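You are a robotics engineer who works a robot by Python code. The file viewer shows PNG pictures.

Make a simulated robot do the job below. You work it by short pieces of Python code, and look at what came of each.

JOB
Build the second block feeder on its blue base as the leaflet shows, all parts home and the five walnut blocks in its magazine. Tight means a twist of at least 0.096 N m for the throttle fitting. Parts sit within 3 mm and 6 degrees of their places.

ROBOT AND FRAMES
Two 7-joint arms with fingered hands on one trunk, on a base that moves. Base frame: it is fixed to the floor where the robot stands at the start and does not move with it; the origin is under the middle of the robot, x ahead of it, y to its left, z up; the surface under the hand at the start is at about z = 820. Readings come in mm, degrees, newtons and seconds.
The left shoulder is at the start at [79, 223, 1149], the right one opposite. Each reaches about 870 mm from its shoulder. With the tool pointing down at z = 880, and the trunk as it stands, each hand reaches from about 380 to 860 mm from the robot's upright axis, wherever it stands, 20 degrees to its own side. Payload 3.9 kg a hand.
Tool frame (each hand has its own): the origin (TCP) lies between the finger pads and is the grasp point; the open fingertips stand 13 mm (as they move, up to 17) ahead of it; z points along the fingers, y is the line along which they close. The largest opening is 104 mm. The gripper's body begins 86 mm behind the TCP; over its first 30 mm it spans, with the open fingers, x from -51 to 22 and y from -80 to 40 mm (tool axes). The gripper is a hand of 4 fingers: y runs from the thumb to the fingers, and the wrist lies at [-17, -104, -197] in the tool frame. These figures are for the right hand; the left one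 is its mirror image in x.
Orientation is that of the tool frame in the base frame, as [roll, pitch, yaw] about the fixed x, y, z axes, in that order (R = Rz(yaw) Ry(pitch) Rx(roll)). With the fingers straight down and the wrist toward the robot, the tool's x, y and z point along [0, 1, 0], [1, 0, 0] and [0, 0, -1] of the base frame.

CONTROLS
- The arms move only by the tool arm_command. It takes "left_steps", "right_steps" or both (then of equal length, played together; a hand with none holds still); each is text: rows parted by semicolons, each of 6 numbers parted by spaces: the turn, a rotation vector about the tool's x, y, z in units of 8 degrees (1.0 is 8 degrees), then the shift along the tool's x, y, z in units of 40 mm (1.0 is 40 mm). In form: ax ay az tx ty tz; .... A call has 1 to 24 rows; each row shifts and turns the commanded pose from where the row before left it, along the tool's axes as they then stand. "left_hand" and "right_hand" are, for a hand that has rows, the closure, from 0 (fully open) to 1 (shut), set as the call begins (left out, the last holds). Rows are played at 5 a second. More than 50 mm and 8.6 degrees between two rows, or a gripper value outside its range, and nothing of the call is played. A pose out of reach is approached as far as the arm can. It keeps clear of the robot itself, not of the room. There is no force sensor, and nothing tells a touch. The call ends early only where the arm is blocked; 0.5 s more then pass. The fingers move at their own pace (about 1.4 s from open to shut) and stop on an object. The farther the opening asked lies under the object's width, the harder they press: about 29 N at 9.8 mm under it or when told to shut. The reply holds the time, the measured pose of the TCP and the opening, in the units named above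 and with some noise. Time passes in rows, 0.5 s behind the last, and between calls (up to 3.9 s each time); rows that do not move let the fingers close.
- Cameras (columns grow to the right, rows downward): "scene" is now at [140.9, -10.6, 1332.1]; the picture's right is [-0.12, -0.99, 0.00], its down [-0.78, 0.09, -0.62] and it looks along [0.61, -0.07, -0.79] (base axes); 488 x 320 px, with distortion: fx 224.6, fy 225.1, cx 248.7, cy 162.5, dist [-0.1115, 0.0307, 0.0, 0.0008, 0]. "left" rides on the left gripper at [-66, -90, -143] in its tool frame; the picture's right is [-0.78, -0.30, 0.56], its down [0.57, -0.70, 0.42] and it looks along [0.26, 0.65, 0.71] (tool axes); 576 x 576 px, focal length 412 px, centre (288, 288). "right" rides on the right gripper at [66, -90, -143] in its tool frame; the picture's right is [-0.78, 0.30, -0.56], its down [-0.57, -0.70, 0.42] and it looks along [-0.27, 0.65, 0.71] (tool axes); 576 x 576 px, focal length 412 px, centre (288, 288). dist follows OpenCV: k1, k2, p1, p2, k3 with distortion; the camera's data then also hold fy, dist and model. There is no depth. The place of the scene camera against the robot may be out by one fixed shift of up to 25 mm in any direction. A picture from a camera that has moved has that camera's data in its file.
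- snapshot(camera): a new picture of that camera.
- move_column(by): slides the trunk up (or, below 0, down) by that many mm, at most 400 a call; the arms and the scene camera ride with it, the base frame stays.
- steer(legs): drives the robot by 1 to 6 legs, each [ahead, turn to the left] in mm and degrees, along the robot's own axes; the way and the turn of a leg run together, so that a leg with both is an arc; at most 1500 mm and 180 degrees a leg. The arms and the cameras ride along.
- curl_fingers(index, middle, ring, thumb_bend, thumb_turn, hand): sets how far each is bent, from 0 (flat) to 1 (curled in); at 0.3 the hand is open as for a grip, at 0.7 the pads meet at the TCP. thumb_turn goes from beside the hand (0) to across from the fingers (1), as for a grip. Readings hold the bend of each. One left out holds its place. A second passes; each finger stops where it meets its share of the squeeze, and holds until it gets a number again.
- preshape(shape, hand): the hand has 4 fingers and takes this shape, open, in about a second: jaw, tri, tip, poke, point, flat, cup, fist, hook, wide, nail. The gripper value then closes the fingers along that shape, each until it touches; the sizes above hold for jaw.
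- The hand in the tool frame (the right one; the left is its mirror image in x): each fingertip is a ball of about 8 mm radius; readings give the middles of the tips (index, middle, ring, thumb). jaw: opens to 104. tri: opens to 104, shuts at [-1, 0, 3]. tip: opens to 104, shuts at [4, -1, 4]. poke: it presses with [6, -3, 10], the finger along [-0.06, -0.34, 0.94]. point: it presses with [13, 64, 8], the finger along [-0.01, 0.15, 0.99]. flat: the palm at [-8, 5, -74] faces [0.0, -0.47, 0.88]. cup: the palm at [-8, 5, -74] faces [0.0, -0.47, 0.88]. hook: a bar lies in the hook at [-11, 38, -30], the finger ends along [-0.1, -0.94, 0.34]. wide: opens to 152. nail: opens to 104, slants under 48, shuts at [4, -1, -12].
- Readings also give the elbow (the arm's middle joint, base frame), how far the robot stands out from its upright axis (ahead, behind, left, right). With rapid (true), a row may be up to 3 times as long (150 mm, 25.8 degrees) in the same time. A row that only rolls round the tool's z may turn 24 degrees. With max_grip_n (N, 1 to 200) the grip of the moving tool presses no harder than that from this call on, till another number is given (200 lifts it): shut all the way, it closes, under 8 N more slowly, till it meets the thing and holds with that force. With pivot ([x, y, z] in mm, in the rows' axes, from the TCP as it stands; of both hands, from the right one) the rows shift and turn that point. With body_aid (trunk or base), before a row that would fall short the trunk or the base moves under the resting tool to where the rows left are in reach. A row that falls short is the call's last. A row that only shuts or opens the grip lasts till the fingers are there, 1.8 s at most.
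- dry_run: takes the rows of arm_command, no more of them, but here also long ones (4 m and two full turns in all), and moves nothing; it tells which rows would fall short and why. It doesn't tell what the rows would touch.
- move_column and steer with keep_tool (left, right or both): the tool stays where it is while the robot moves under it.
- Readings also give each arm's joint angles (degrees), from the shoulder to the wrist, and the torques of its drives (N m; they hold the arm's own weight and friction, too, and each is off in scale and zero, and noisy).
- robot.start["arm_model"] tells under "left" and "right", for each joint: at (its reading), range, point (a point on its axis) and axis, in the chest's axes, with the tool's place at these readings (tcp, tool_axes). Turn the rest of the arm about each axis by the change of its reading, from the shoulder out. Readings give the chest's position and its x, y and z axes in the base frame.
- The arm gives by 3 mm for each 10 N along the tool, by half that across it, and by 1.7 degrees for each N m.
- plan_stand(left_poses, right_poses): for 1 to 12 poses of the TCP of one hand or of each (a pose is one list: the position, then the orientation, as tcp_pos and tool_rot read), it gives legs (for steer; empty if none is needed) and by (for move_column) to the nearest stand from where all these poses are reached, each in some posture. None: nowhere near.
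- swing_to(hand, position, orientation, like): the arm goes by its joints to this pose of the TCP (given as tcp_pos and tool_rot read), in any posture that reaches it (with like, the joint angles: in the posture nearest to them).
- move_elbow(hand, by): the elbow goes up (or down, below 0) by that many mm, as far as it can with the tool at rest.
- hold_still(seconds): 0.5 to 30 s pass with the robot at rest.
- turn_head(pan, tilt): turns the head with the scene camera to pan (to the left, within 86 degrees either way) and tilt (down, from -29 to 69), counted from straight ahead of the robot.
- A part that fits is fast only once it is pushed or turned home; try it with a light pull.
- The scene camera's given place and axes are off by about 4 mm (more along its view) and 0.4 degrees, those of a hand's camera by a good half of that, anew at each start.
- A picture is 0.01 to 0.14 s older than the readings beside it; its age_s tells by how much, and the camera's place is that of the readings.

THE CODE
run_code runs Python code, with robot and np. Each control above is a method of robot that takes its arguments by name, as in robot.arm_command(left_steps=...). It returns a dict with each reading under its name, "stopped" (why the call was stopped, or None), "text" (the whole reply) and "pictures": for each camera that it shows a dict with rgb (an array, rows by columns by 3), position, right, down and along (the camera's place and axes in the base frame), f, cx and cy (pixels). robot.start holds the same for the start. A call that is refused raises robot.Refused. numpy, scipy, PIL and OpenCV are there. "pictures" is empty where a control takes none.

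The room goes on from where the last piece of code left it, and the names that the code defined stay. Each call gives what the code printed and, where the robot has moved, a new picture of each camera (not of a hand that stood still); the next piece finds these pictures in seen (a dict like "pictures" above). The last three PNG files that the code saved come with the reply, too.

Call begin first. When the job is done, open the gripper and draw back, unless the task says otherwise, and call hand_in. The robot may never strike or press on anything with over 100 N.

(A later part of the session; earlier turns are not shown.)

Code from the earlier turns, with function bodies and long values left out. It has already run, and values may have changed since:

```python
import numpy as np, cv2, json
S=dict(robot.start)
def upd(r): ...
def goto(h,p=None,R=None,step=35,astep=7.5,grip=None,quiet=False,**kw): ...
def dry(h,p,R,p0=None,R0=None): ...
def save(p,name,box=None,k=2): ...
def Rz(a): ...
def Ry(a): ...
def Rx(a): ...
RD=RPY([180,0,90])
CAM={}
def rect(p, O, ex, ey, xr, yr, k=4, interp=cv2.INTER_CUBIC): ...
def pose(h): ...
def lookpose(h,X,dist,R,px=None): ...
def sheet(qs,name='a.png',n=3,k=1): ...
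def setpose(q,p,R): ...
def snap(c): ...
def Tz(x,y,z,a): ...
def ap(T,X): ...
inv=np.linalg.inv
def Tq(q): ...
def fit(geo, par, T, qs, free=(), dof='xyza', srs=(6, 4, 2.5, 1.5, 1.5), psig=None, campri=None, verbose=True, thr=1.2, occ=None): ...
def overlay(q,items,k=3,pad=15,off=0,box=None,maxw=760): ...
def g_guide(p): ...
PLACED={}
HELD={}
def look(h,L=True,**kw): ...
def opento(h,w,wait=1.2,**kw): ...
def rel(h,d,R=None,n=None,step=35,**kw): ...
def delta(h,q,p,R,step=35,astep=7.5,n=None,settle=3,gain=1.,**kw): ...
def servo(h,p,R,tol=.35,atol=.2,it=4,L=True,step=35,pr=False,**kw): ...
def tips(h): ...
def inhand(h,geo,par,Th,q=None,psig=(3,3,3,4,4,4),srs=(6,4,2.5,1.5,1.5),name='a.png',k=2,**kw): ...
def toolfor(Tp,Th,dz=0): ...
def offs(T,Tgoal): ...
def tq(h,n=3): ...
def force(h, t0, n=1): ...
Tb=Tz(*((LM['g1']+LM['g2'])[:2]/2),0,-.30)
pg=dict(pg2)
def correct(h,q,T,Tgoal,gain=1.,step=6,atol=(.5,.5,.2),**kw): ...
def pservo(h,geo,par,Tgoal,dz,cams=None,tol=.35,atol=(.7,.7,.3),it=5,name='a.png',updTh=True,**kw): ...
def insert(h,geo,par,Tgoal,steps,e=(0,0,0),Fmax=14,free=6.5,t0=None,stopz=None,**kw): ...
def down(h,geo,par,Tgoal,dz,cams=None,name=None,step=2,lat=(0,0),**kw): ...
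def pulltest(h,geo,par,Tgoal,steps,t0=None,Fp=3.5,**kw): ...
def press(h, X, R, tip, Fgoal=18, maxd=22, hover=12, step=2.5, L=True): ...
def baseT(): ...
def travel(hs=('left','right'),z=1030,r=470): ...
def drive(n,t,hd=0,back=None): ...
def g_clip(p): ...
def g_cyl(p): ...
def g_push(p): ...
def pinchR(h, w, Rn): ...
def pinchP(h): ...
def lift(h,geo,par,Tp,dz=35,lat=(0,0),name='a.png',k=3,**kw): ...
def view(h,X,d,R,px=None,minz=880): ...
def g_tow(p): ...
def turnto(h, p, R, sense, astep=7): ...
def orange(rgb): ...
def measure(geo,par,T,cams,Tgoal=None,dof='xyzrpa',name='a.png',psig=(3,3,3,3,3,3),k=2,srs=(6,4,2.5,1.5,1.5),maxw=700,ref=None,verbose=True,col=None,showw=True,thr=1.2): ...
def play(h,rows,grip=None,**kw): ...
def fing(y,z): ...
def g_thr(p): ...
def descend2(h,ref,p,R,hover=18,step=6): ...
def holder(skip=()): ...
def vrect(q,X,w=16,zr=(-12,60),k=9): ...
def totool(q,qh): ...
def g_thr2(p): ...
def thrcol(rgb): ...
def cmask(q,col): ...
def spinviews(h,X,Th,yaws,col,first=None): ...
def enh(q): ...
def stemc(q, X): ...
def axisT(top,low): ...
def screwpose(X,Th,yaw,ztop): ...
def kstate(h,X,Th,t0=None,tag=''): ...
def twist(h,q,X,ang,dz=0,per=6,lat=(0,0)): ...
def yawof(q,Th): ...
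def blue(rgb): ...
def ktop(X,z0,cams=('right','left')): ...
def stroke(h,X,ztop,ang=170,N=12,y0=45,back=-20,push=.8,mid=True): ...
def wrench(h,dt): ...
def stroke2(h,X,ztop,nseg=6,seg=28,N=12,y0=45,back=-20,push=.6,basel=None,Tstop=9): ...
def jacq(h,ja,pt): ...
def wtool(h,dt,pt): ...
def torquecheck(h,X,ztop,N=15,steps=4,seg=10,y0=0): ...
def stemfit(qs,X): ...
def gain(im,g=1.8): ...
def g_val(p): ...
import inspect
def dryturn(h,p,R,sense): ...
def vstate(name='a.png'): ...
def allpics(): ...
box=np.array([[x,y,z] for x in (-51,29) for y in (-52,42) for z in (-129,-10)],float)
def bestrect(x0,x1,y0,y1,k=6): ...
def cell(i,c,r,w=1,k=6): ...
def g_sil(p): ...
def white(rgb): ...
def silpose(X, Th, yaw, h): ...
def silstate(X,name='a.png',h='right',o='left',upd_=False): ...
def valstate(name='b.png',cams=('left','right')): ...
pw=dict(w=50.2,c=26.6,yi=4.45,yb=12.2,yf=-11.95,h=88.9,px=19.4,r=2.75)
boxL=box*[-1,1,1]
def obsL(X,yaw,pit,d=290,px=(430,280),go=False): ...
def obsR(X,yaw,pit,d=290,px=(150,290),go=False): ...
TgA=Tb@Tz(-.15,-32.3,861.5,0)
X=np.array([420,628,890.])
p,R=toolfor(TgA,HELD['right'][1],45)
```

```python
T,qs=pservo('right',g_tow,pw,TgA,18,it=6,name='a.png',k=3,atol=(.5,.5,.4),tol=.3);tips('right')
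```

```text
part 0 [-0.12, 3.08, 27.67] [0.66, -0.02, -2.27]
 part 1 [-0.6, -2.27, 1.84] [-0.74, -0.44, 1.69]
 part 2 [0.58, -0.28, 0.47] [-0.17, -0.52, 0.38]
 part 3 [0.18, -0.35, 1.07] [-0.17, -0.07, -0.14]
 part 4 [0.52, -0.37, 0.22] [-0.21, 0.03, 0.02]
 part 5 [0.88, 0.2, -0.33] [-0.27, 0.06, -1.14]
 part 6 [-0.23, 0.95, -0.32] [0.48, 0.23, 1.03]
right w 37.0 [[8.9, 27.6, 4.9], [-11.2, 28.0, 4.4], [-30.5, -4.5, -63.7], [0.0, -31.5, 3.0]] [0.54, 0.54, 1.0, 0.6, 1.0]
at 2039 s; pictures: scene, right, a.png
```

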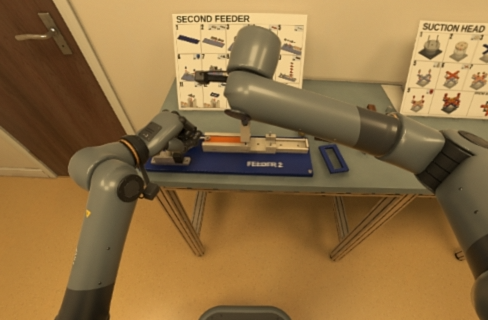

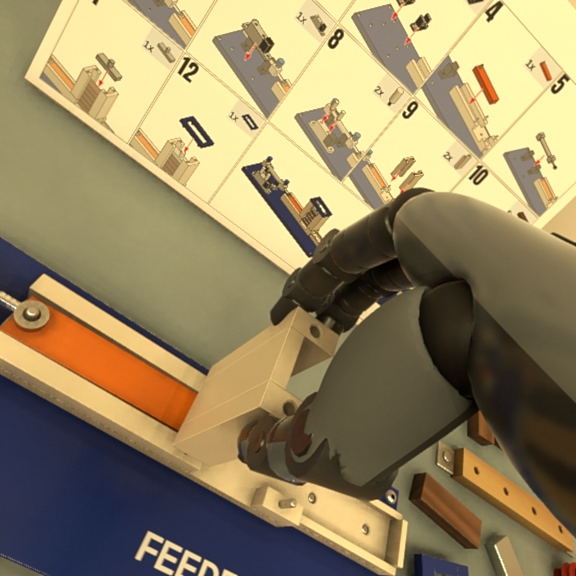

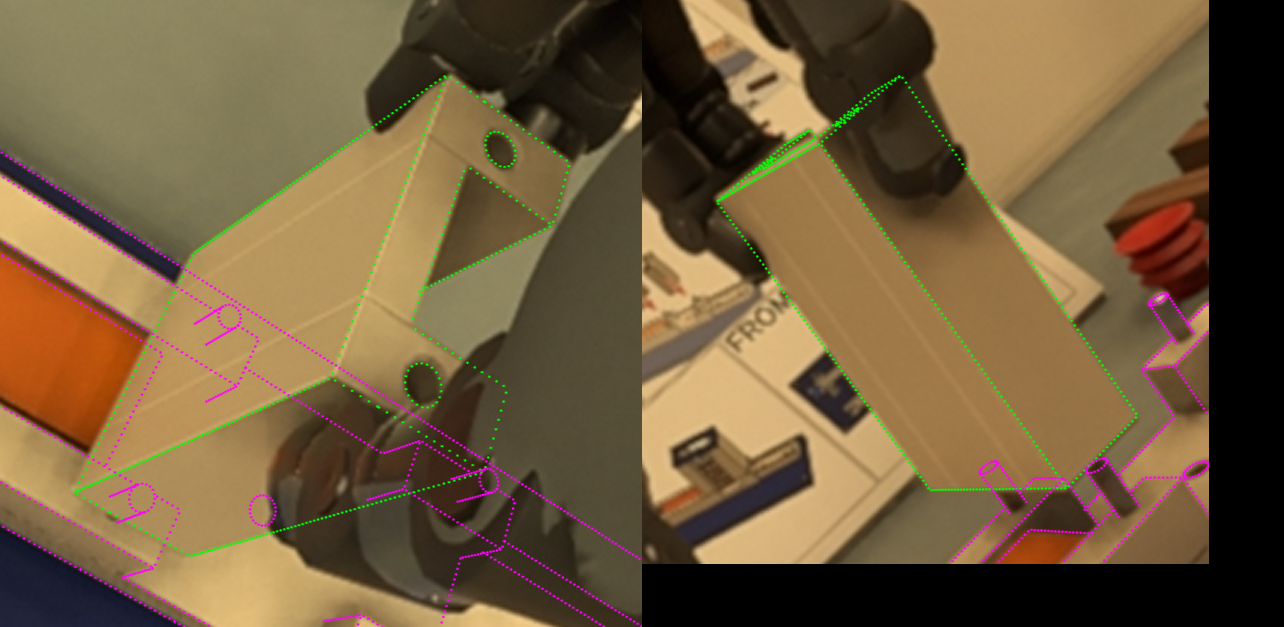

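```python
def pstate(h,geo,par,Tg,holes,name='a.png',k=3,t0=None,**kw):
    o='left' if h=='right' else 'right'
    T,qs=measure(geo,par,Tq(snap(h))@HELD[h][1],[h,o],None,name=name,k=k,verbose=False,**kw)
    qh=qs[0];setpose(qh,qh['tcp']+fit.off[0],qh['R']);HELD[h]=(geo(par),inv(Tq(qh))@T)
    e,a=offs(T,Tg);F=force(h,t0,2) if t0 is not None else np.zeros(3)
    H=ap(T,holes)-ap(Tg,holes) if len(holes) else np.zeros((0,3))
    print('e',(T[:3,3]-Tg[:3,3]).round(1).tolist(),'a',a.round(1).tolist(),'holes',H.round(1).tolist(),'F',F.round(1).tolist(),'inh %.1f'%HELD[h][1][2,3])
    return T,T[:3,3]-Tg[:3,3],a,F
HT=np.array([[19.4,0,0],[-19.4,0,0]])
t0=tq('right',3)
T,e,a,F=pstate('right',g_tow,pw,TgA,HT,t0=t0)
for i in range(14):
    lat=-.45*e[:2] if e[2]>11 else -.12*F[:2]
    dyaw=-.4*a[2] if (e[2]>13.5 and abs(a[2])>.5) else 0
    q=snap('right');Rn=Rz(dyaw)@q['R'];delta('right',q,q['tcp']+[lat[0],lat[1],-1.5 if e[2]>11 else -2],Rn,step=2)
    T,e,a,F=pstate('right',g_tow,pw,TgA,HT,t0=t0)
    if F[2]<-5 or abs(a[:2]).max()>2.5: break
```

```text
e [-0.2, 0.9, 17.7] a [0.5, 0.3, 1.0] holes [[-0.2, 1.2, 17.6], [-0.2, 0.5, 17.8]] F [0.3, 0.1, -0.3] inh 79.2
e [0.0, 0.8, 16.3] a [0.5, 0.1, 0.4] holes [[0.0, 0.9, 16.3], [0.0, 0.7, 16.3]] F [-0.1, 0.2, 0.0] inh 78.9
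e [0.2, -0.0, 14.9] a [0.5, 0.2, 0.5] holes [[0.2, 0.1, 14.9], [0.2, -0.2, 15.0]] F [0.1, 0.0, -0.0] inh 78.9
e [-0.1, -0.7, 14.1] a [0.3, -0.1, 0.4] holes [[-0.1, -0.6, 14.1], [-0.1, -0.8, 14.1]] F [-0.3, 0.3, -0.4] inh 78.5
e [-0.4, -0.1, 14.0] a [0.6, -0.7, -0.1] holes [[-0.4, -0.2, 14.3], [-0.4, -0.1, 13.8]] F [-1.9, -0.0, -2.9] inh 78.0
e [-0.2, -0.1, 11.2] a [0.7, -0.6, -0.1] holes [[-0.2, -0.1, 11.4], [-0.2, -0.0, 11.0]] F [-1.3, 0.1, -0.0] inh 77.9
e [-0.1, 0.2, 10.1] a [0.0, -0.4, -0.3] holes [[-0.1, 0.1, 10.2], [-0.1, 0.3, 10.0]] F [-0.6, 0.3, -0.4] inh 78.0
e [-1.1, 0.5, 8.2] a [0.2, 0.4, -0.4] holes [[-1.1, 0.4, 8.1], [-1.1, 0.6, 8.3]] F [0.1, 0.4, -0.2] inh 77.8
e [-0.5, 0.4, 5.1] a [0.2, -0.1, -0.4] holes [[-0.5, 0.3, 5.2], [-0.5, 0.6, 5.1]] F [-0.4, 0.3, -0.5] inh 78.4
e [-0.6, 0.4, 2.8] a [0.3, 0.3, -0.3] holes [[-0.6, 0.3, 2.7], [-0.6, 0.5, 2.9]] F [-0.4, 0.4, 0.0] inh 78.5
e [0.1, 0.0, 2.0] a [-0.2, -0.2, -0.3] holes [[0.1, -0.0, 2.1], [0.1, 0.1, 1.9]] F [0.1, 0.3, -0.2] inh 77.9
e [-0.3, 0.5, 1.9] a [-0.0, -0.2, -0.4] holes [[-0.3, 0.3, 2.0], [-0.2, 0.6, 1.8]] F [0.3, 0.4, -3.9] inh 77.6
e [0.0, 0.2, 0.3] a [0.1, 0.2, 0.0] holes [[0.0, 0.2, 0.3], [0.0, 0.2, 0.4]] F [-0.1, -0.1, -5.9] inh 79.1
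at 2059 s; pictures: scene, right, a.png
```

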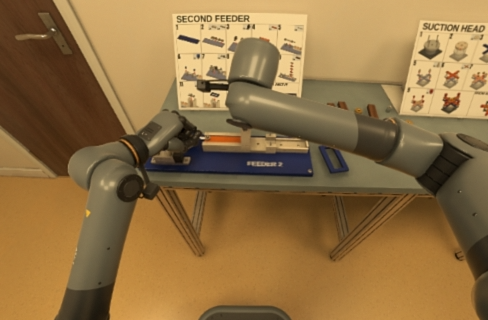

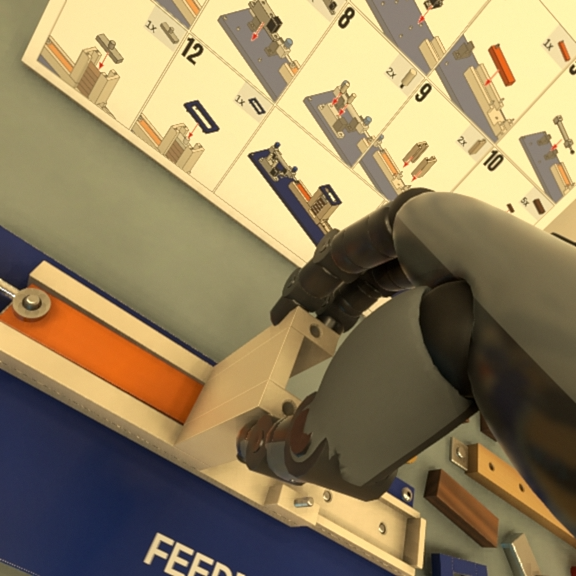

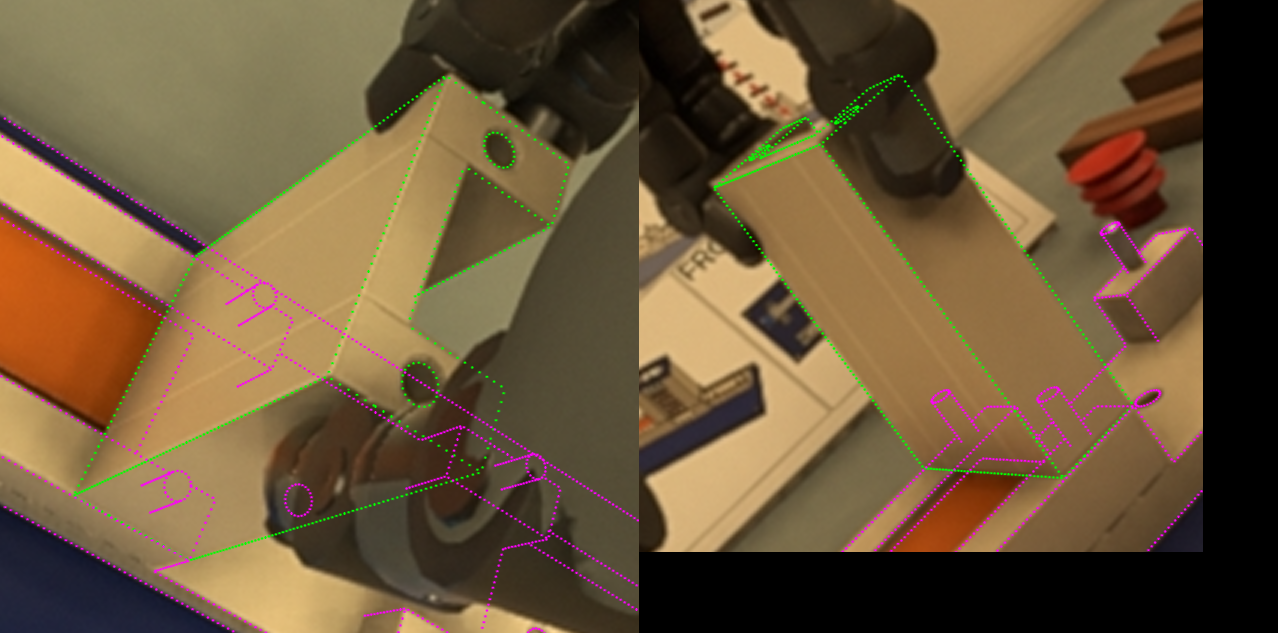

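```python
def pushpull(h,geo,par,Tg,holes,t0,Fmax=20,Fp=3.5,**kw):
    F=force(h,t0,2)
    for i in range(10):
        rel(h,[-.12*F[0],-.12*F[1],-2],step=2);T,e,a,F=pstate(h,geo,par,Tg,holes,t0=t0,**kw)
        if F[2]<-Fmax or abs(a[:2]).max()>2.5: break
    z0=e[2];print('pull')
    for i in range(14):
        dz=float(np.clip((-F[2]+1)*.3,1.,4))
        rel(h,[-.12*F[0],-.12*F[1],dz],step=2);T,e,a,F=pstate(h,geo,par,Tg,holes,t0=t0,**kw)
        if F[2]>Fp or e[2]>z0+2: break
    return T,e,a,F
T,e,a,F=pushpull('right',g_tow,pw,TgA,HT,t0);tips('right')
```

```text
e [-0.1, -0.0, 0.5] a [0.2, 0.0, 0.6] holes [[-0.1, 0.1, 0.5], [-0.1, -0.2, 0.5]] F [-1.1, -0.5, -8.8] inh 78.7
e [-0.1, 0.2, 1.8] a [0.0, -0.4, 0.2] holes [[-0.1, 0.3, 1.9], [-0.1, 0.1, 1.6]] F [-1.2, 0.3, -12.5] inh 77.1
e [-0.1, 0.3, 1.9] a [-0.0, -0.5, 0.2] holes [[-0.1, 0.3, 2.0], [-0.1, 0.2, 1.7]] F [0.3, 2.1, -15.8] inh 76.7
e [-0.2, 0.2, 1.8] a [-0.1, -0.4, 0.0] holes [[-0.2, 0.3, 2.0], [-0.2, 0.2, 1.7]] F [-0.3, 1.8, -17.7] inh 76.7
e [-0.2, 0.3, 1.9] a [0.0, -0.5, -0.0] holes [[-0.2, 0.3, 2.0], [-0.2, 0.3, 1.7]] F [-2.0, 1.3, -20.7] inh 76.4
pull
e [-0.2, 0.3, 1.9] a [-0.0, -0.5, 0.2] holes [[-0.2, 0.4, 2.0], [-0.2, 0.2, 1.7]] F [-1.8, 0.3, -15.6] inh 76.6
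e [0.3, -0.0, 0.4] a [0.1, -0.0, 0.9] holes [[0.3, 0.3, 0.4], [0.3, -0.3, 0.4]] F [-1.0, -0.3, -8.9] inh 78.4
e [0.0, -0.0, 0.6] a [0.2, -0.0, 0.9] holes [[0.0, 0.3, 0.6], [0.0, -0.3, 0.6]] F [-1.1, -1.0, -3.7] inh 78.5
e [0.1, 0.1, 1.9] a [0.1, -0.1, 0.6] holes [[0.1, 0.3, 2.0], [0.1, -0.1, 1.9]] F [0.2, -0.4, -2.9] inh 77.3
e [0.2, 0.1, 2.2] a [0.2, 0.2, 0.5] holes [[0.2, 0.3, 2.1], [0.2, -0.0, 2.3]] F [0.8, -0.1, 0.1] inh 77.5
e [0.3, -0.0, 2.3] a [0.0, 0.2, 0.5] holes [[0.3, 0.1, 2.2], [0.3, -0.2, 2.4]] F [0.1, -0.4, 1.1] inh 77.9
e [0.1, -0.0, 3.4] a [0.1, 0.4, 0.5] holes [[0.1, 0.1, 3.3], [0.1, -0.2, 3.5]] F [0.2, -0.2, 0.8] inh 78.0
e [-0.2, 0.1, 4.9] a [-0.0, 0.5, 0.5] holes [[-0.2, 0.2, 4.8], [-0.2, -0.1, 5.1]] F [0.3, -0.2, 0.7] inh 77.7
right w 37.9 [[8.4, 28.0, 3.5], [-11.3, 27.9, 2.4], [-30.5, -4.5, -63.7], [-1.3, -31.1, 3.3]] [0.54, 0.55, 1.0, 0.6, 1.0]
at 2074 s; pictures: scene, right, a.png
```

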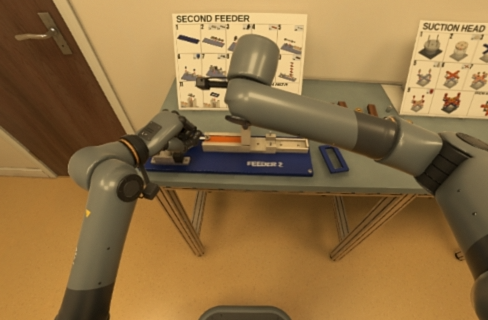

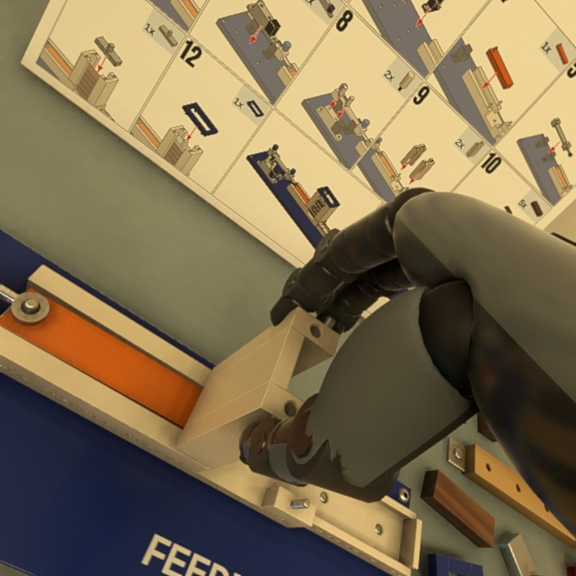

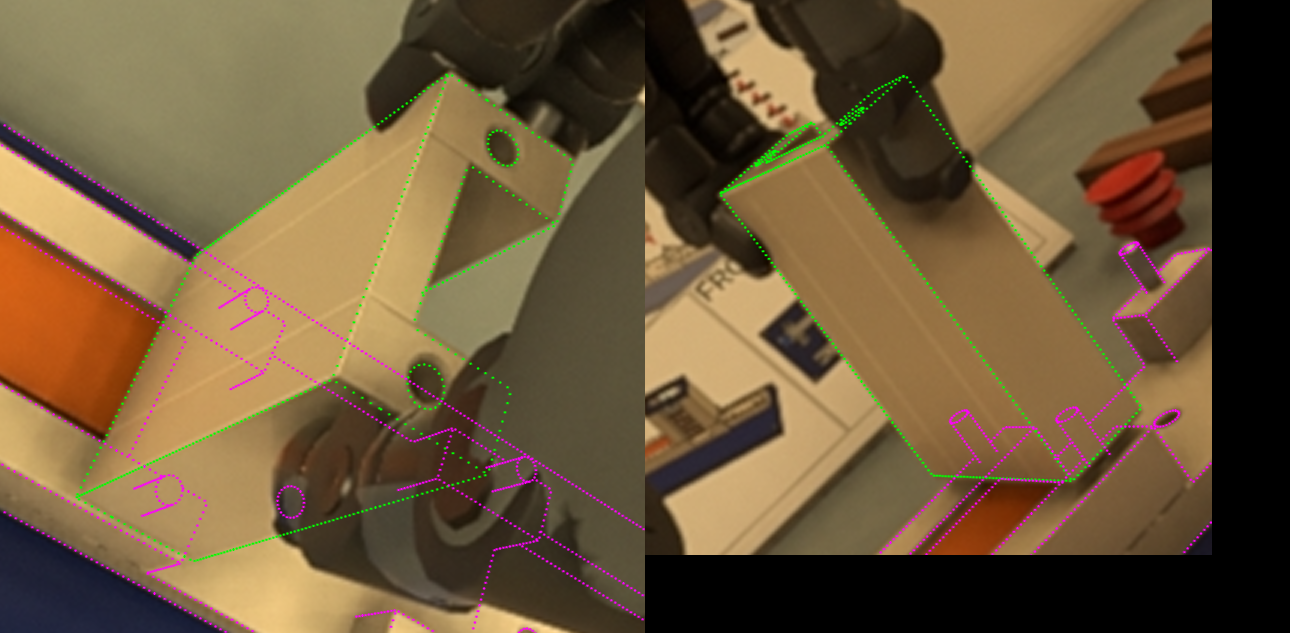

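```python
rel('right',[0,0,2.5],step=2)
qs=[look('right'),look('left')]
T,pw3=fit(g_tow,pw,Tq(qs[0])@HELD['right'][1],qs,free=('h',),dof='xyzrpa',psig=[3]*6,campri=.2)
print(offs(T,TgA))
T,pw4=fit(g_tow,dict(pw,h=91),T@Tz(0,0,-1,0),qs,free=('h',),dof='xyzrpa',psig=[3]*6,campri=.2,srs=(3,2,1.5))
print(offs(T,TgA))
sheet([overlay(q,[(g_tow(pw4),T),(PLACED['guide'],Tb)],k=4,maxw=900,off=o,box=b) for q,o,b in zip(qs,fit.off,[(150,280,370,500),(310,170,530,390)])],'a.png',n=2)
```

```text
fit n [130, 164] inl 0.71 med 0.32 pos [420.61, 627.1, 867.18] rpy [-0.41, -0.1, 0.28] sd [0.28, 0.22, 0.34, 0.11, 0.13, 0.13] {'h': 90.22} off 0.0
(array([ 0.8, -0.4,  5.7]), array([-0.4, -0.1,  0.6]))
fit n [130, 165] inl 0.71 med 0.31 pos [420.66, 627.06, 867.1] rpy [-0.43, -0.1, 0.33] sd [0.28, 0.22, 0.34, 0.11, 0.13, 0.13] {'h': 90.27} off 0.1
(array([ 0.9, -0.5,  5.6]), array([-0.4, -0.1,  0.6]))
at 2074 s; pictures: scene, a.png
```

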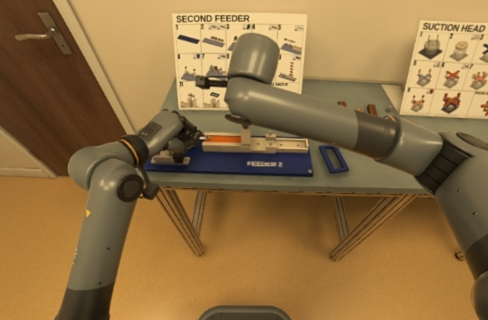

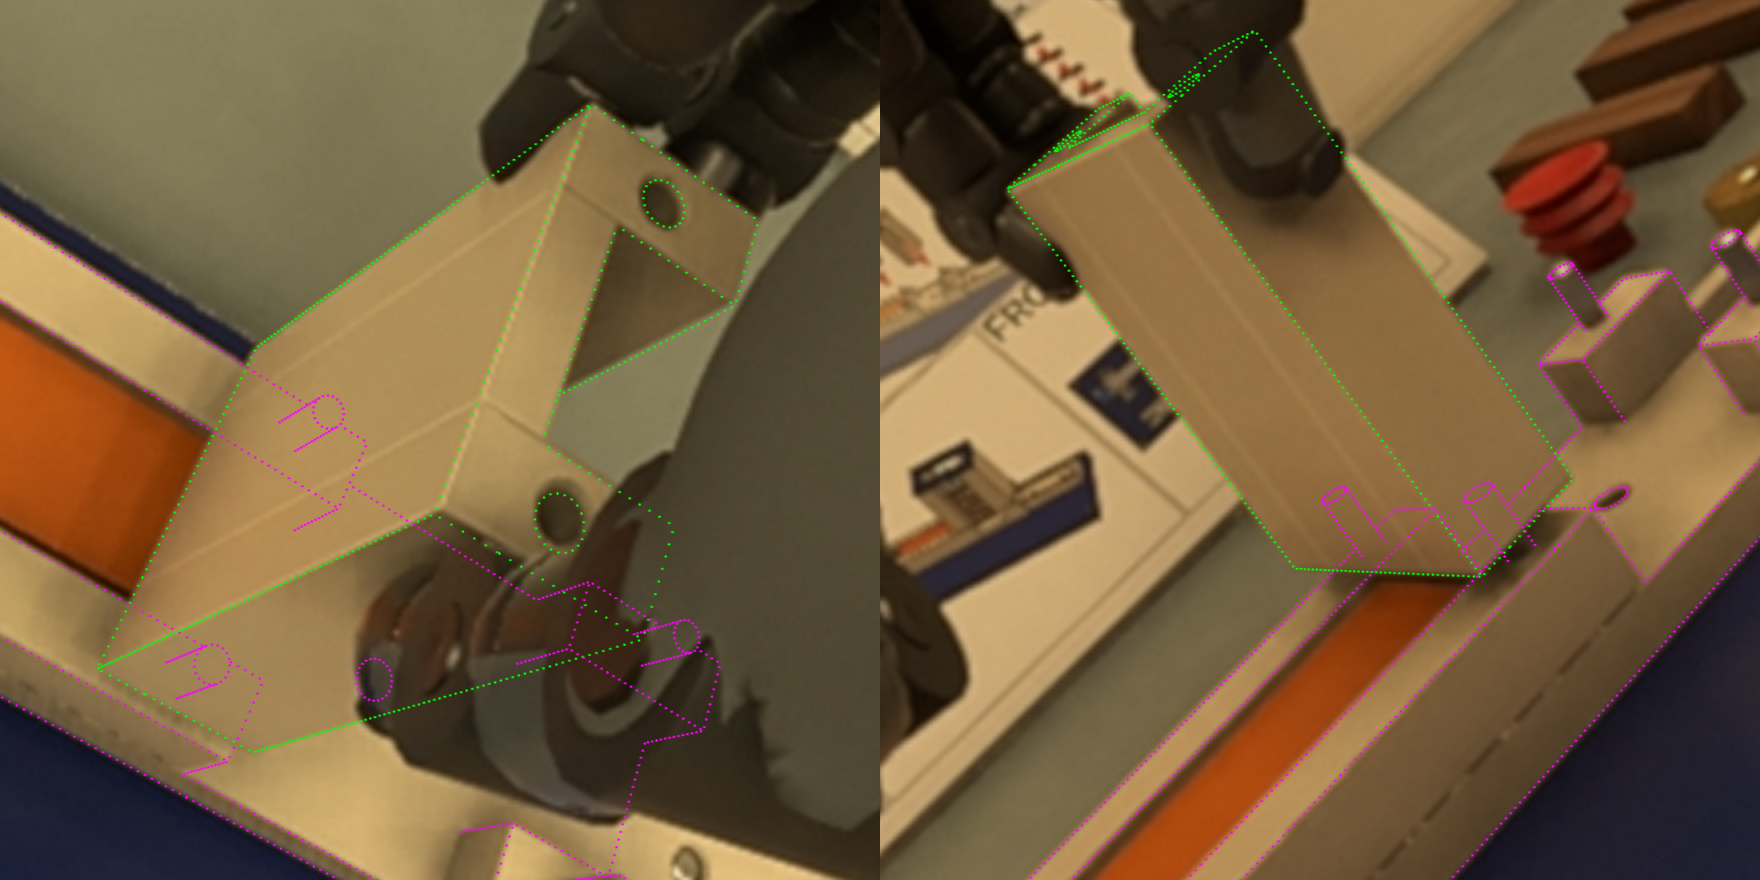

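```python
pw['h']=90.1;HELD['right']=(g_tow(pw),inv(Tq(qs[0]))@T)
rel('right',[0,0,-6],step=2);T,e,a,F=pstate('right',g_tow,pw,TgA,HT,t0=t0)
rel('right',[0,0,-4],step=2)
T,e,a,F=pushpull('right',g_tow,pw,TgA,HT,t0,Fmax=32);tips('right')
```

```text
e [0.6, -0.2, 0.8] a [0.1, 0.1, 0.4] holes [[0.6, -0.1, 0.8], [0.6, -0.4, 0.8]] F [0.8, -0.3, -1.6] inh 78.9
e [0.7, -0.3, 0.6] a [-0.2, -0.7, 0.4] holes [[0.7, -0.1, 0.8], [0.7, -0.4, 0.3]] F [-0.2, 1.1, -11.7] inh 78.2
e [0.7, -0.2, 0.6] a [-0.2, -0.7, 0.4] holes [[0.7, -0.1, 0.8], [0.7, -0.4, 0.3]] F [-0.2, 1.3, -13.6] inh 78.1
e [0.8, -0.3, 0.5] a [-0.3, -0.7, 0.5] holes [[0.8, -0.1, 0.8], [0.8, -0.5, 0.3]] F [-1.4, 1.4, -16.4] inh 77.9
e [0.7, -0.3, 0.6] a [-0.3, -0.7, 0.4] holes [[0.7, -0.1, 0.9], [0.7, -0.4, 0.4]] F [-0.0, 0.6, -19.1] inh 77.5
e [0.7, -0.3, 0.6] a [-0.2, -0.7, 0.5] holes [[0.7, -0.1, 0.8], [0.7, -0.4, 0.3]] F [-0.8, 0.7, -22.2] inh 77.3
e [0.7, -0.2, 0.6] a [-0.2, -0.8, 0.4] holes [[0.7, -0.1, 0.8], [0.7, -0.3, 0.3]] F [-0.7, 1.3, -25.4] inh 76.9
e [0.7, -0.2, 0.6] a [-0.2, -0.8, 0.4] holes [[0.7, -0.1, 0.9], [0.7, -0.4, 0.3]] F [-3.3, -0.1, -26.9] inh 76.5
e [0.7, -0.3, 0.6] a [-0.2, -0.7, 0.5] holes [[0.7, -0.1, 0.8], [0.7, -0.4, 0.3]] F [-2.8, 1.2, -30.3] inh 76.2
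e [0.7, -0.2, 0.5] a [-0.2, -0.8, 0.4] holes [[0.7, -0.1, 0.8], [0.7, -0.4, 0.2]] F [-1.5, 1.9, -31.3] inh 75.2
e [0.7, -0.2, 0.5] a [-0.2, -0.6, 0.5] holes [[0.7, -0.0, 0.7], [0.7, -0.4, 0.2]] F [-1.4, 1.8, -30.8] inh 72.9
pull
e [0.8, -0.3, 0.4] a [-0.3, -0.6, 0.6] holes [[0.8, -0.1, 0.6], [0.8, -0.5, 0.2]] F [-1.4, 0.6, -23.7] inh 72.2
e [0.7, -0.3, 0.6] a [-0.2, -0.7, 0.3] holes [[0.7, -0.2, 0.8], [0.7, -0.4, 0.3]] F [-0.1, -0.0, -17.9] inh 72.2
e [0.7, -0.3, 0.5] a [0.4, -0.1, 0.6] holes [[0.7, -0.1, 0.5], [0.7, -0.5, 0.4]] F [-0.8, -1.9, -10.7] inh 72.7
e [0.6, -0.3, 0.8] a [0.1, -0.2, 0.3] holes [[0.6, -0.3, 0.9], [0.6, -0.4, 0.7]] F [0.0, -1.4, -6.4] inh 73.0
e [0.5, -0.2, 1.0] a [0.6, 0.7, 0.4] holes [[0.5, -0.1, 0.7], [0.5, -0.4, 1.2]] F [0.1, -1.2, -4.6] inh 73.1
e [0.4, -0.2, 1.3] a [0.9, 1.1, 0.4] holes [[0.4, -0.1, 0.9], [0.4, -0.3, 1.7]] F [0.5, -1.0, -1.8] inh 73.3
e [0.3, -0.1, 1.5] a [1.3, 1.4, 0.3] holes [[0.3, -0.0, 1.1], [0.3, -0.2, 2.0]] F [-0.4, -0.5, -0.5] inh 73.3
e [0.3, -0.1, 2.1] a [1.3, 1.6, 0.3] holes [[0.2, -0.0, 1.5], [0.3, -0.2, 2.6]] F [-0.1, -0.4, 0.5] inh 73.5
e [0.1, -0.0, 2.9] a [1.3, 1.7, 0.5] holes [[0.1, 0.1, 2.3], [0.1, -0.2, 3.5]] F [0.0, -0.2, 0.6] inh 73.4
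right w 38.3 [[8.4, 28.4, 3.8], [-10.6, 27.7, 3.2], [-30.5, -4.5, -63.7], [-1.4, -32.4, 2.9]] [0.55, 0.55, 1.0, 0.6, 1.0]
at 2098 s; pictures: scene, right, a.png
```

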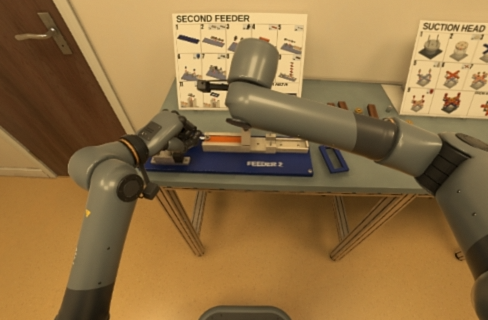

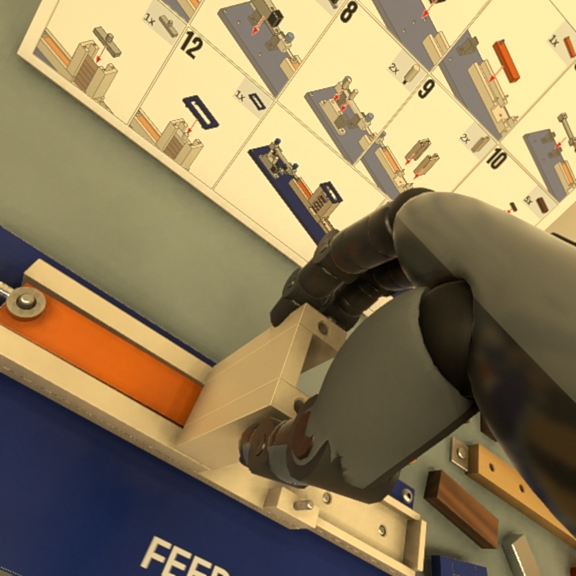

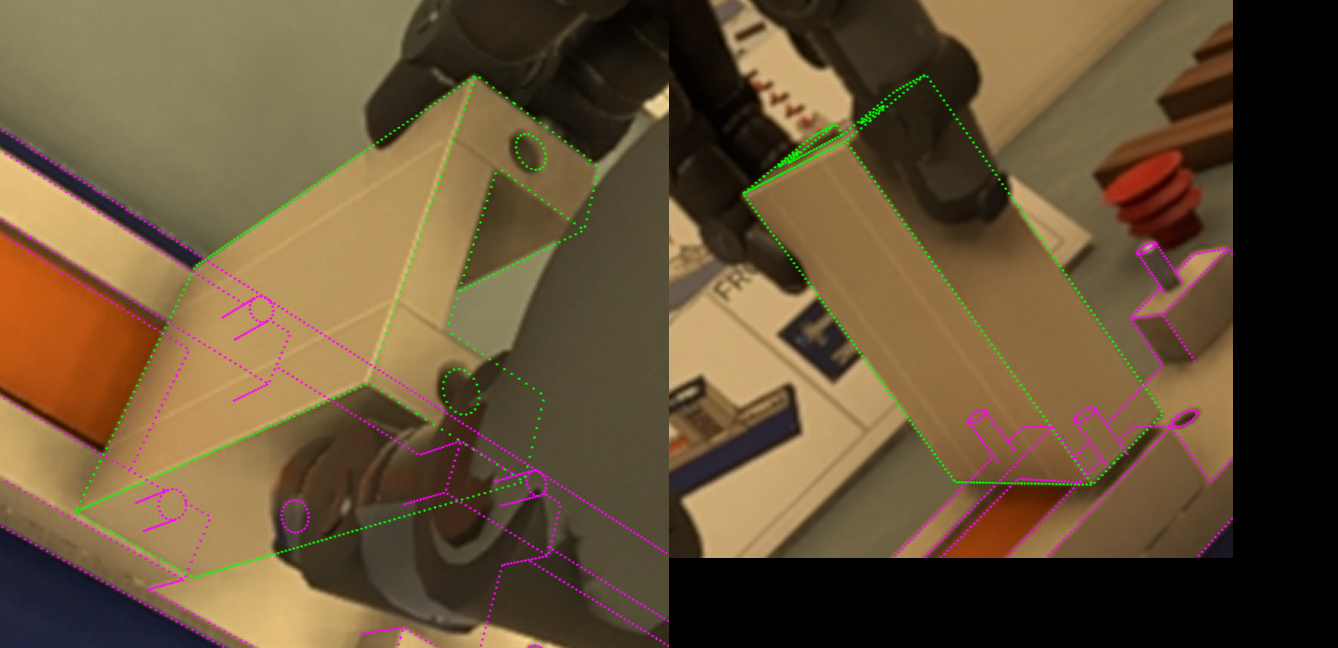

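```python
q=snap('right');Tn=Tq(q)@HELD['right'][1]
correct('right',q,T,TgA@Tz(.4,-.2,2.5,0),gain=.7)
for i in range(4):
    rel('right',[0,0,-2.],step=2);T,e,a,F=pstate('right',g_tow,pw,TgA,HT,t0=t0)
    if F[2]<-3: break
opento('right',68,1.5);HELD.pop('right')
rel('right',[0,0,35],step=8);rel('right',[0,-20,50],step=20)
qs=[look('right'),look('left')]
TA,_=fit(g_tow,pw,TgA,qs,dof='xyzrpa',psig=[3]*6,campri=.2);print(offs(TA,TgA))
q=qs[1];Xs=ap(TgA,[-25.1,0,0])
im=rect(q,Xs,[0,-1,0],[0,0,1],(-40,30),(-28,25),14)
save(im,'a.png',k=1)
```

```text
e [0.4, -0.4, 0.8] a [0.2, 0.2, 0.0] holes [[0.4, -0.4, 0.7], [0.4, -0.4, 0.8]] F [0.0, 0.3, -0.3] inh 73.6
e [0.5, -0.3, 0.6] a [0.1, 0.1, 0.1] holes [[0.5, -0.3, 0.6], [0.5, -0.3, 0.7]] F [0.4, 0.0, -3.0] inh 73.3
e [0.6, -0.3, 0.6] a [0.2, -0.2, 0.1] holes [[0.6, -0.3, 0.6], [0.6, -0.4, 0.5]] F [-0.1, 0.3, -6.7] inh 73.1
fit n [217, 197] inl 0.83 med 0.28 pos [421.09, 626.75, 861.36] rpy [-0.12, -0.48, -0.08] sd [0.27, 0.19, 0.21, 0.09, 0.14, 0.12] {} off 0.1
(array([ 1.3, -0.8, -0.1]), array([-0.1, -0.5,  0.2]))
at 2107 s; pictures: scene, right, a.png
```

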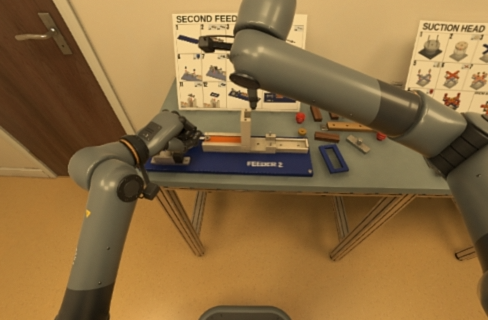

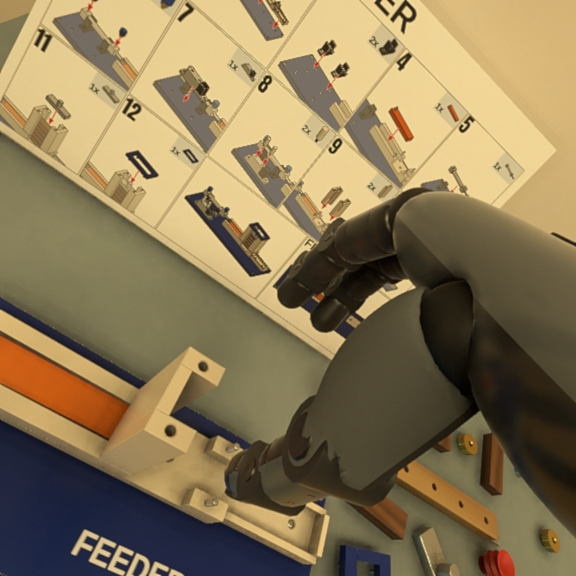

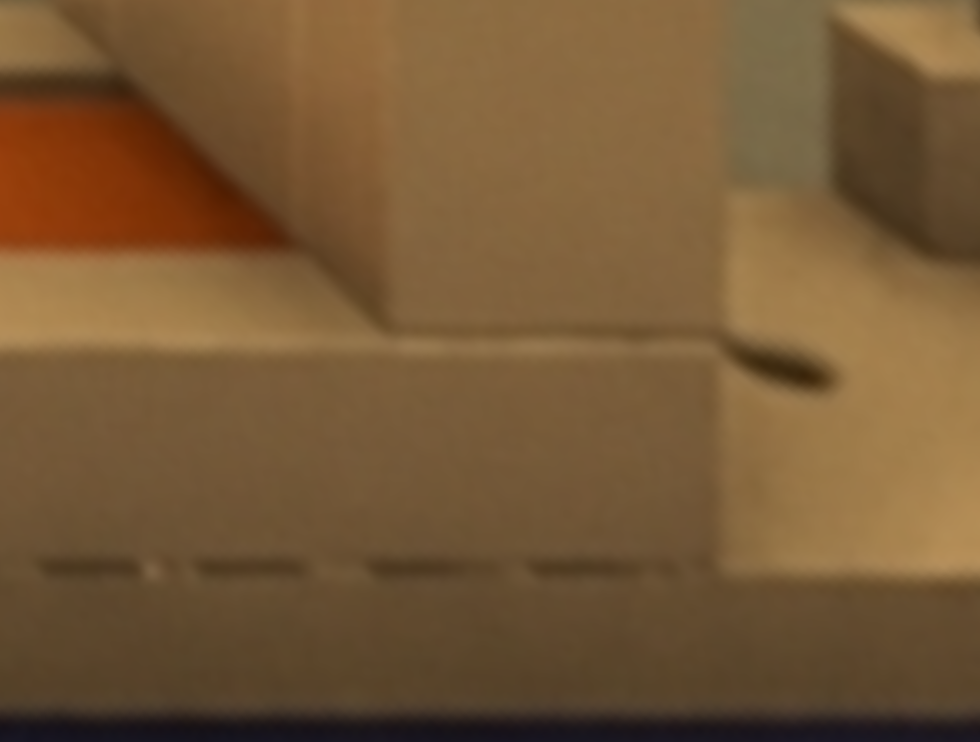

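```python
upd(robot.preshape(shape='fist',hand='right'))
goto('right',[400,480,1060],RD,quiet=True)
TQ=[look('left')]
X=np.array([400,628,862.])
for yaw,pit,d in [(-20,-54,320),(-20,-50,320),(-30,-54,330)]: obsL(X,yaw,pit,d)
for yaw,pit,d in [(10,-54,330),(20,-54,330),(30,-54,330),(60,-10,300),(100,-10,300)]: obsR(X,yaw,pit,d)
```

```text
-20 -54 [286. 749. 875.] az -21 el 4 [149. 716. 839.] [319. 843. 985.] every row is in reach

-20 -50 [287. 748. 885.] az -21 el 8 [153. 714. 852.] [ 323.  841. 1000.] every row is in reach

-30 -54 [300. 772. 875.] az -31 el 4 [169. 738. 839.] [340. 883. 985.] every row is in reach

10 -54 [251. 536. 879.] az 10 el 5 [113. 463. 842.] [276. 568. 988.] every row is in reach

20 -54 [269. 512. 879.] az 20 el 5 [132. 418. 842.] [302. 545. 988.] right hand would fall 
30 -54 [291. 491. 879.] az 30 el 5 [160. 379. 842.] [331. 524. 988.] every row is in reach

60 -10 [413. 521. 965.] az 59 el 49 [351. 432. 965.] [ 477.  570. 1099.] every row is in reach

100 -10 [478. 555. 965.] az 99 el 49 [443. 477. 965.] [ 541.  602. 1099.] every row is in reach
at 2110 s; pictures: scene, right
```

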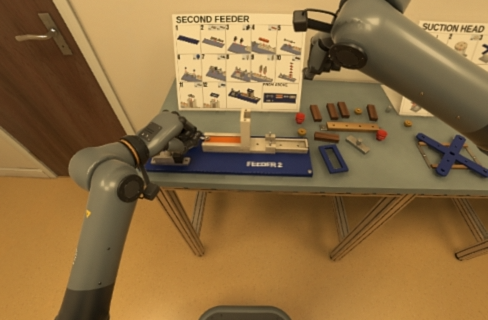

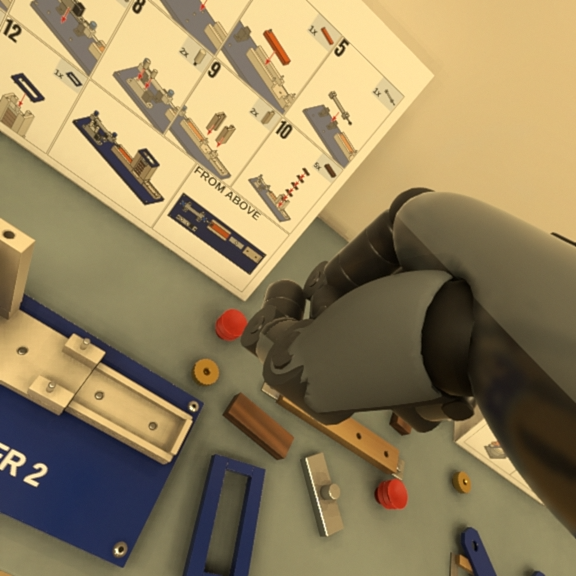

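```python
pL0,RL0=pose('left')
X2=np.array([420,628,885.])
obsR(X2,60,-10,290,go=True);TQ.append(look('right'))
obsR(X2,90,-20,290,go=True);TQ.append(look('right'))
obsL(X,-20,-54,320,go=True);TQ.append(look('left'))
TA,pwA=fit(g_tow,pw,TgA,TQ,free=('w','h','yb','yf'),dof='xyzrpa',psig=[3]*6,campri=.2);print(offs(TA,TgA))
q=TQ[-1];a=rect(q,Xs,[0,-1,0],[0,0,1],(-40,30),(-28,25),10)
q=TQ[-2];b=rect(q,ap(TgA,[0,-11.9,0]),[1,0,0],[0,0,1],(-35,35),(-28,25),10)
sheet([a,b],'a.png',n=2)
sheet([overlay(q,[(g_tow(pwA),TA)],k=3,maxw=600,off=o) for q,o in zip(TQ,fit.off)],'b.png',n=4)
```

```text
60 -10 [436. 527. 980.] az 59 el 49 [374. 438. 981.] [ 500.  576. 1114.] every row is in reach

right at [437.3 528.9 977.8] err [ 1.1  1.9 -2.3] ang 0.4 w 0.0
90 -20 [485. 533. 965.] az 89 el 39 [456. 440. 956.] [ 536.  569. 1100.] every row is in reach

right at [484.3 531.2 965.9] err [-0.2 -2.1  1. ] ang 0.5 w 0.0
-20 -54 [286. 749. 875.] az -21 el 4 [149. 716. 839.] [319. 843. 985.] every row is in reach

left at [289.2 746.9 875.4] err [ 3.1 -1.8  0.6] ang 0.5 w 0.0
fit n [193, 277, 254, 116] inl 0.83 med 0.26 pos [420.3, 626.91, 862.08] rpy [-0.09, -0.15, -0.4] sd [0.14, 0.18, 0.15, 0.08, 0.05, 0.12] {'w': 50.23, 'h': 89.51, 'yb': 12.44, 'yf': -11.7} off 0.3
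(array([ 0.5, -0.6,  0.6]), array([-0.1, -0.2, -0.1]))
at 2115 s; pictures: scene, right, left, a.png
```

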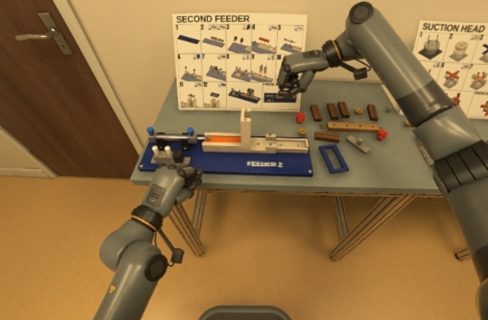

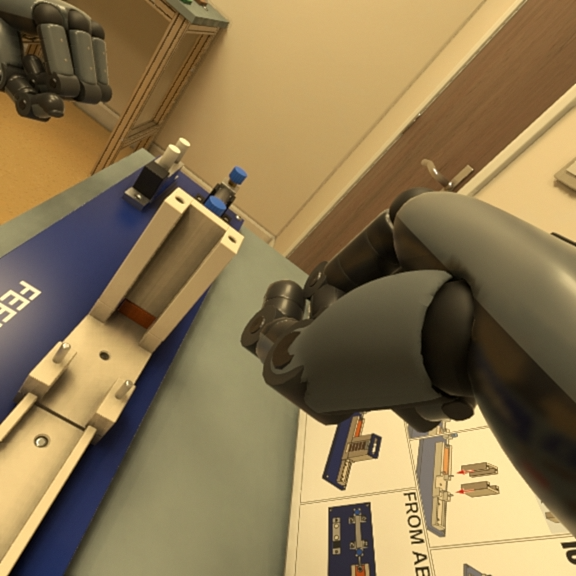

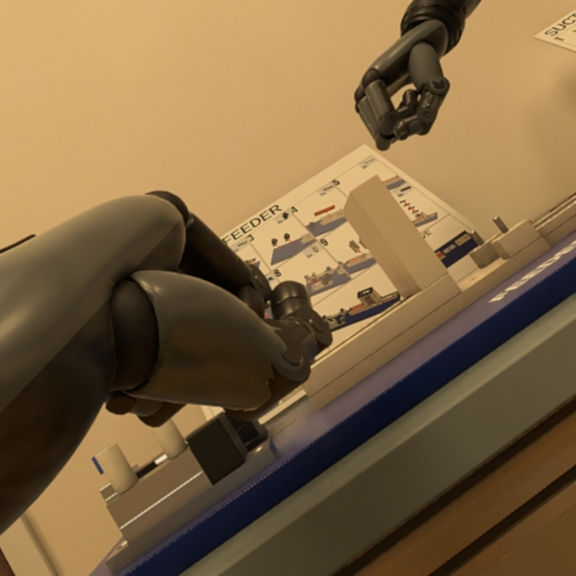

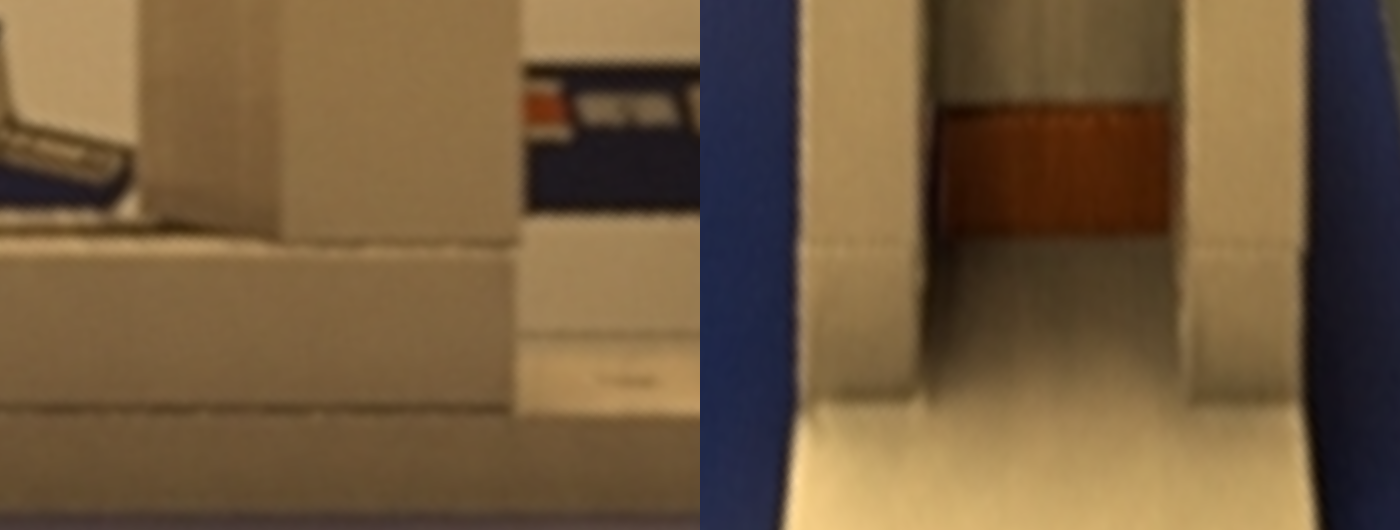

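```python
pw.update(h=89.7,yb=12.3,yf=-11.85)
goto('left',pL0,RL0,step=25)
goto('right',[380,520,1040],Rz(30)@RD,quiet=True)
upd(robot.preshape(shape='point',hand='right'));tips('right')
tp=np.array(S['right_fingertips'][0]);print(tp)
tipP=np.array([13,62.7,.3])+8*np.array([-.01,.15,.99])
R=RD@Rx(8.6);print((R@[-.01,.15,.99]).round(2))
Xh=ap(TA,[-19.4,0,89.5]);p=Xh-R@tipP
goto('right',p+[0,0,50],R,quiet=True);q=servo('right',p+[0,0,8],R,tol=.5,atol=1,it=3,step=8)
ql=look('left');Gt=dict(circ=[(0,0,0,8)],cyl=[(2,0,0,-8,0,.3)])
tc=ap(Tq(q),q['tips'][0]);print(tc,Xh)
sheet([overlay(x,[(g_tow(pw),TA),(Gt,Tz(*tc,0))],k=3,maxw=700) for x in (q,ql)],'a.png',n=2)
```

```text
left at [351.2 752.9 935. ] err [-0.8  0.6  0.1] ang 0.5 w 0.0
right w 95.8 [[12.7, 62.6, -1.2], [-11.1, -7.6, -54.1], [-30.0, -9.7, -56.2], [21.5, 30.7, -26.6]] [0.29, 0.98, 0.97, 0.95, 0.83]
[12.7 62.6 -1.2]
[ 0. -0. -1.]
 servo end 3 [339.5, 613.9, 976.7] [0.76, -0.32, -0.49] [0.0, -0.23, 0.01]
[400.  627.2 969.3] [400.7 627.2 951.5]
at 2125 s; pictures: scene, right, left, a.png
```

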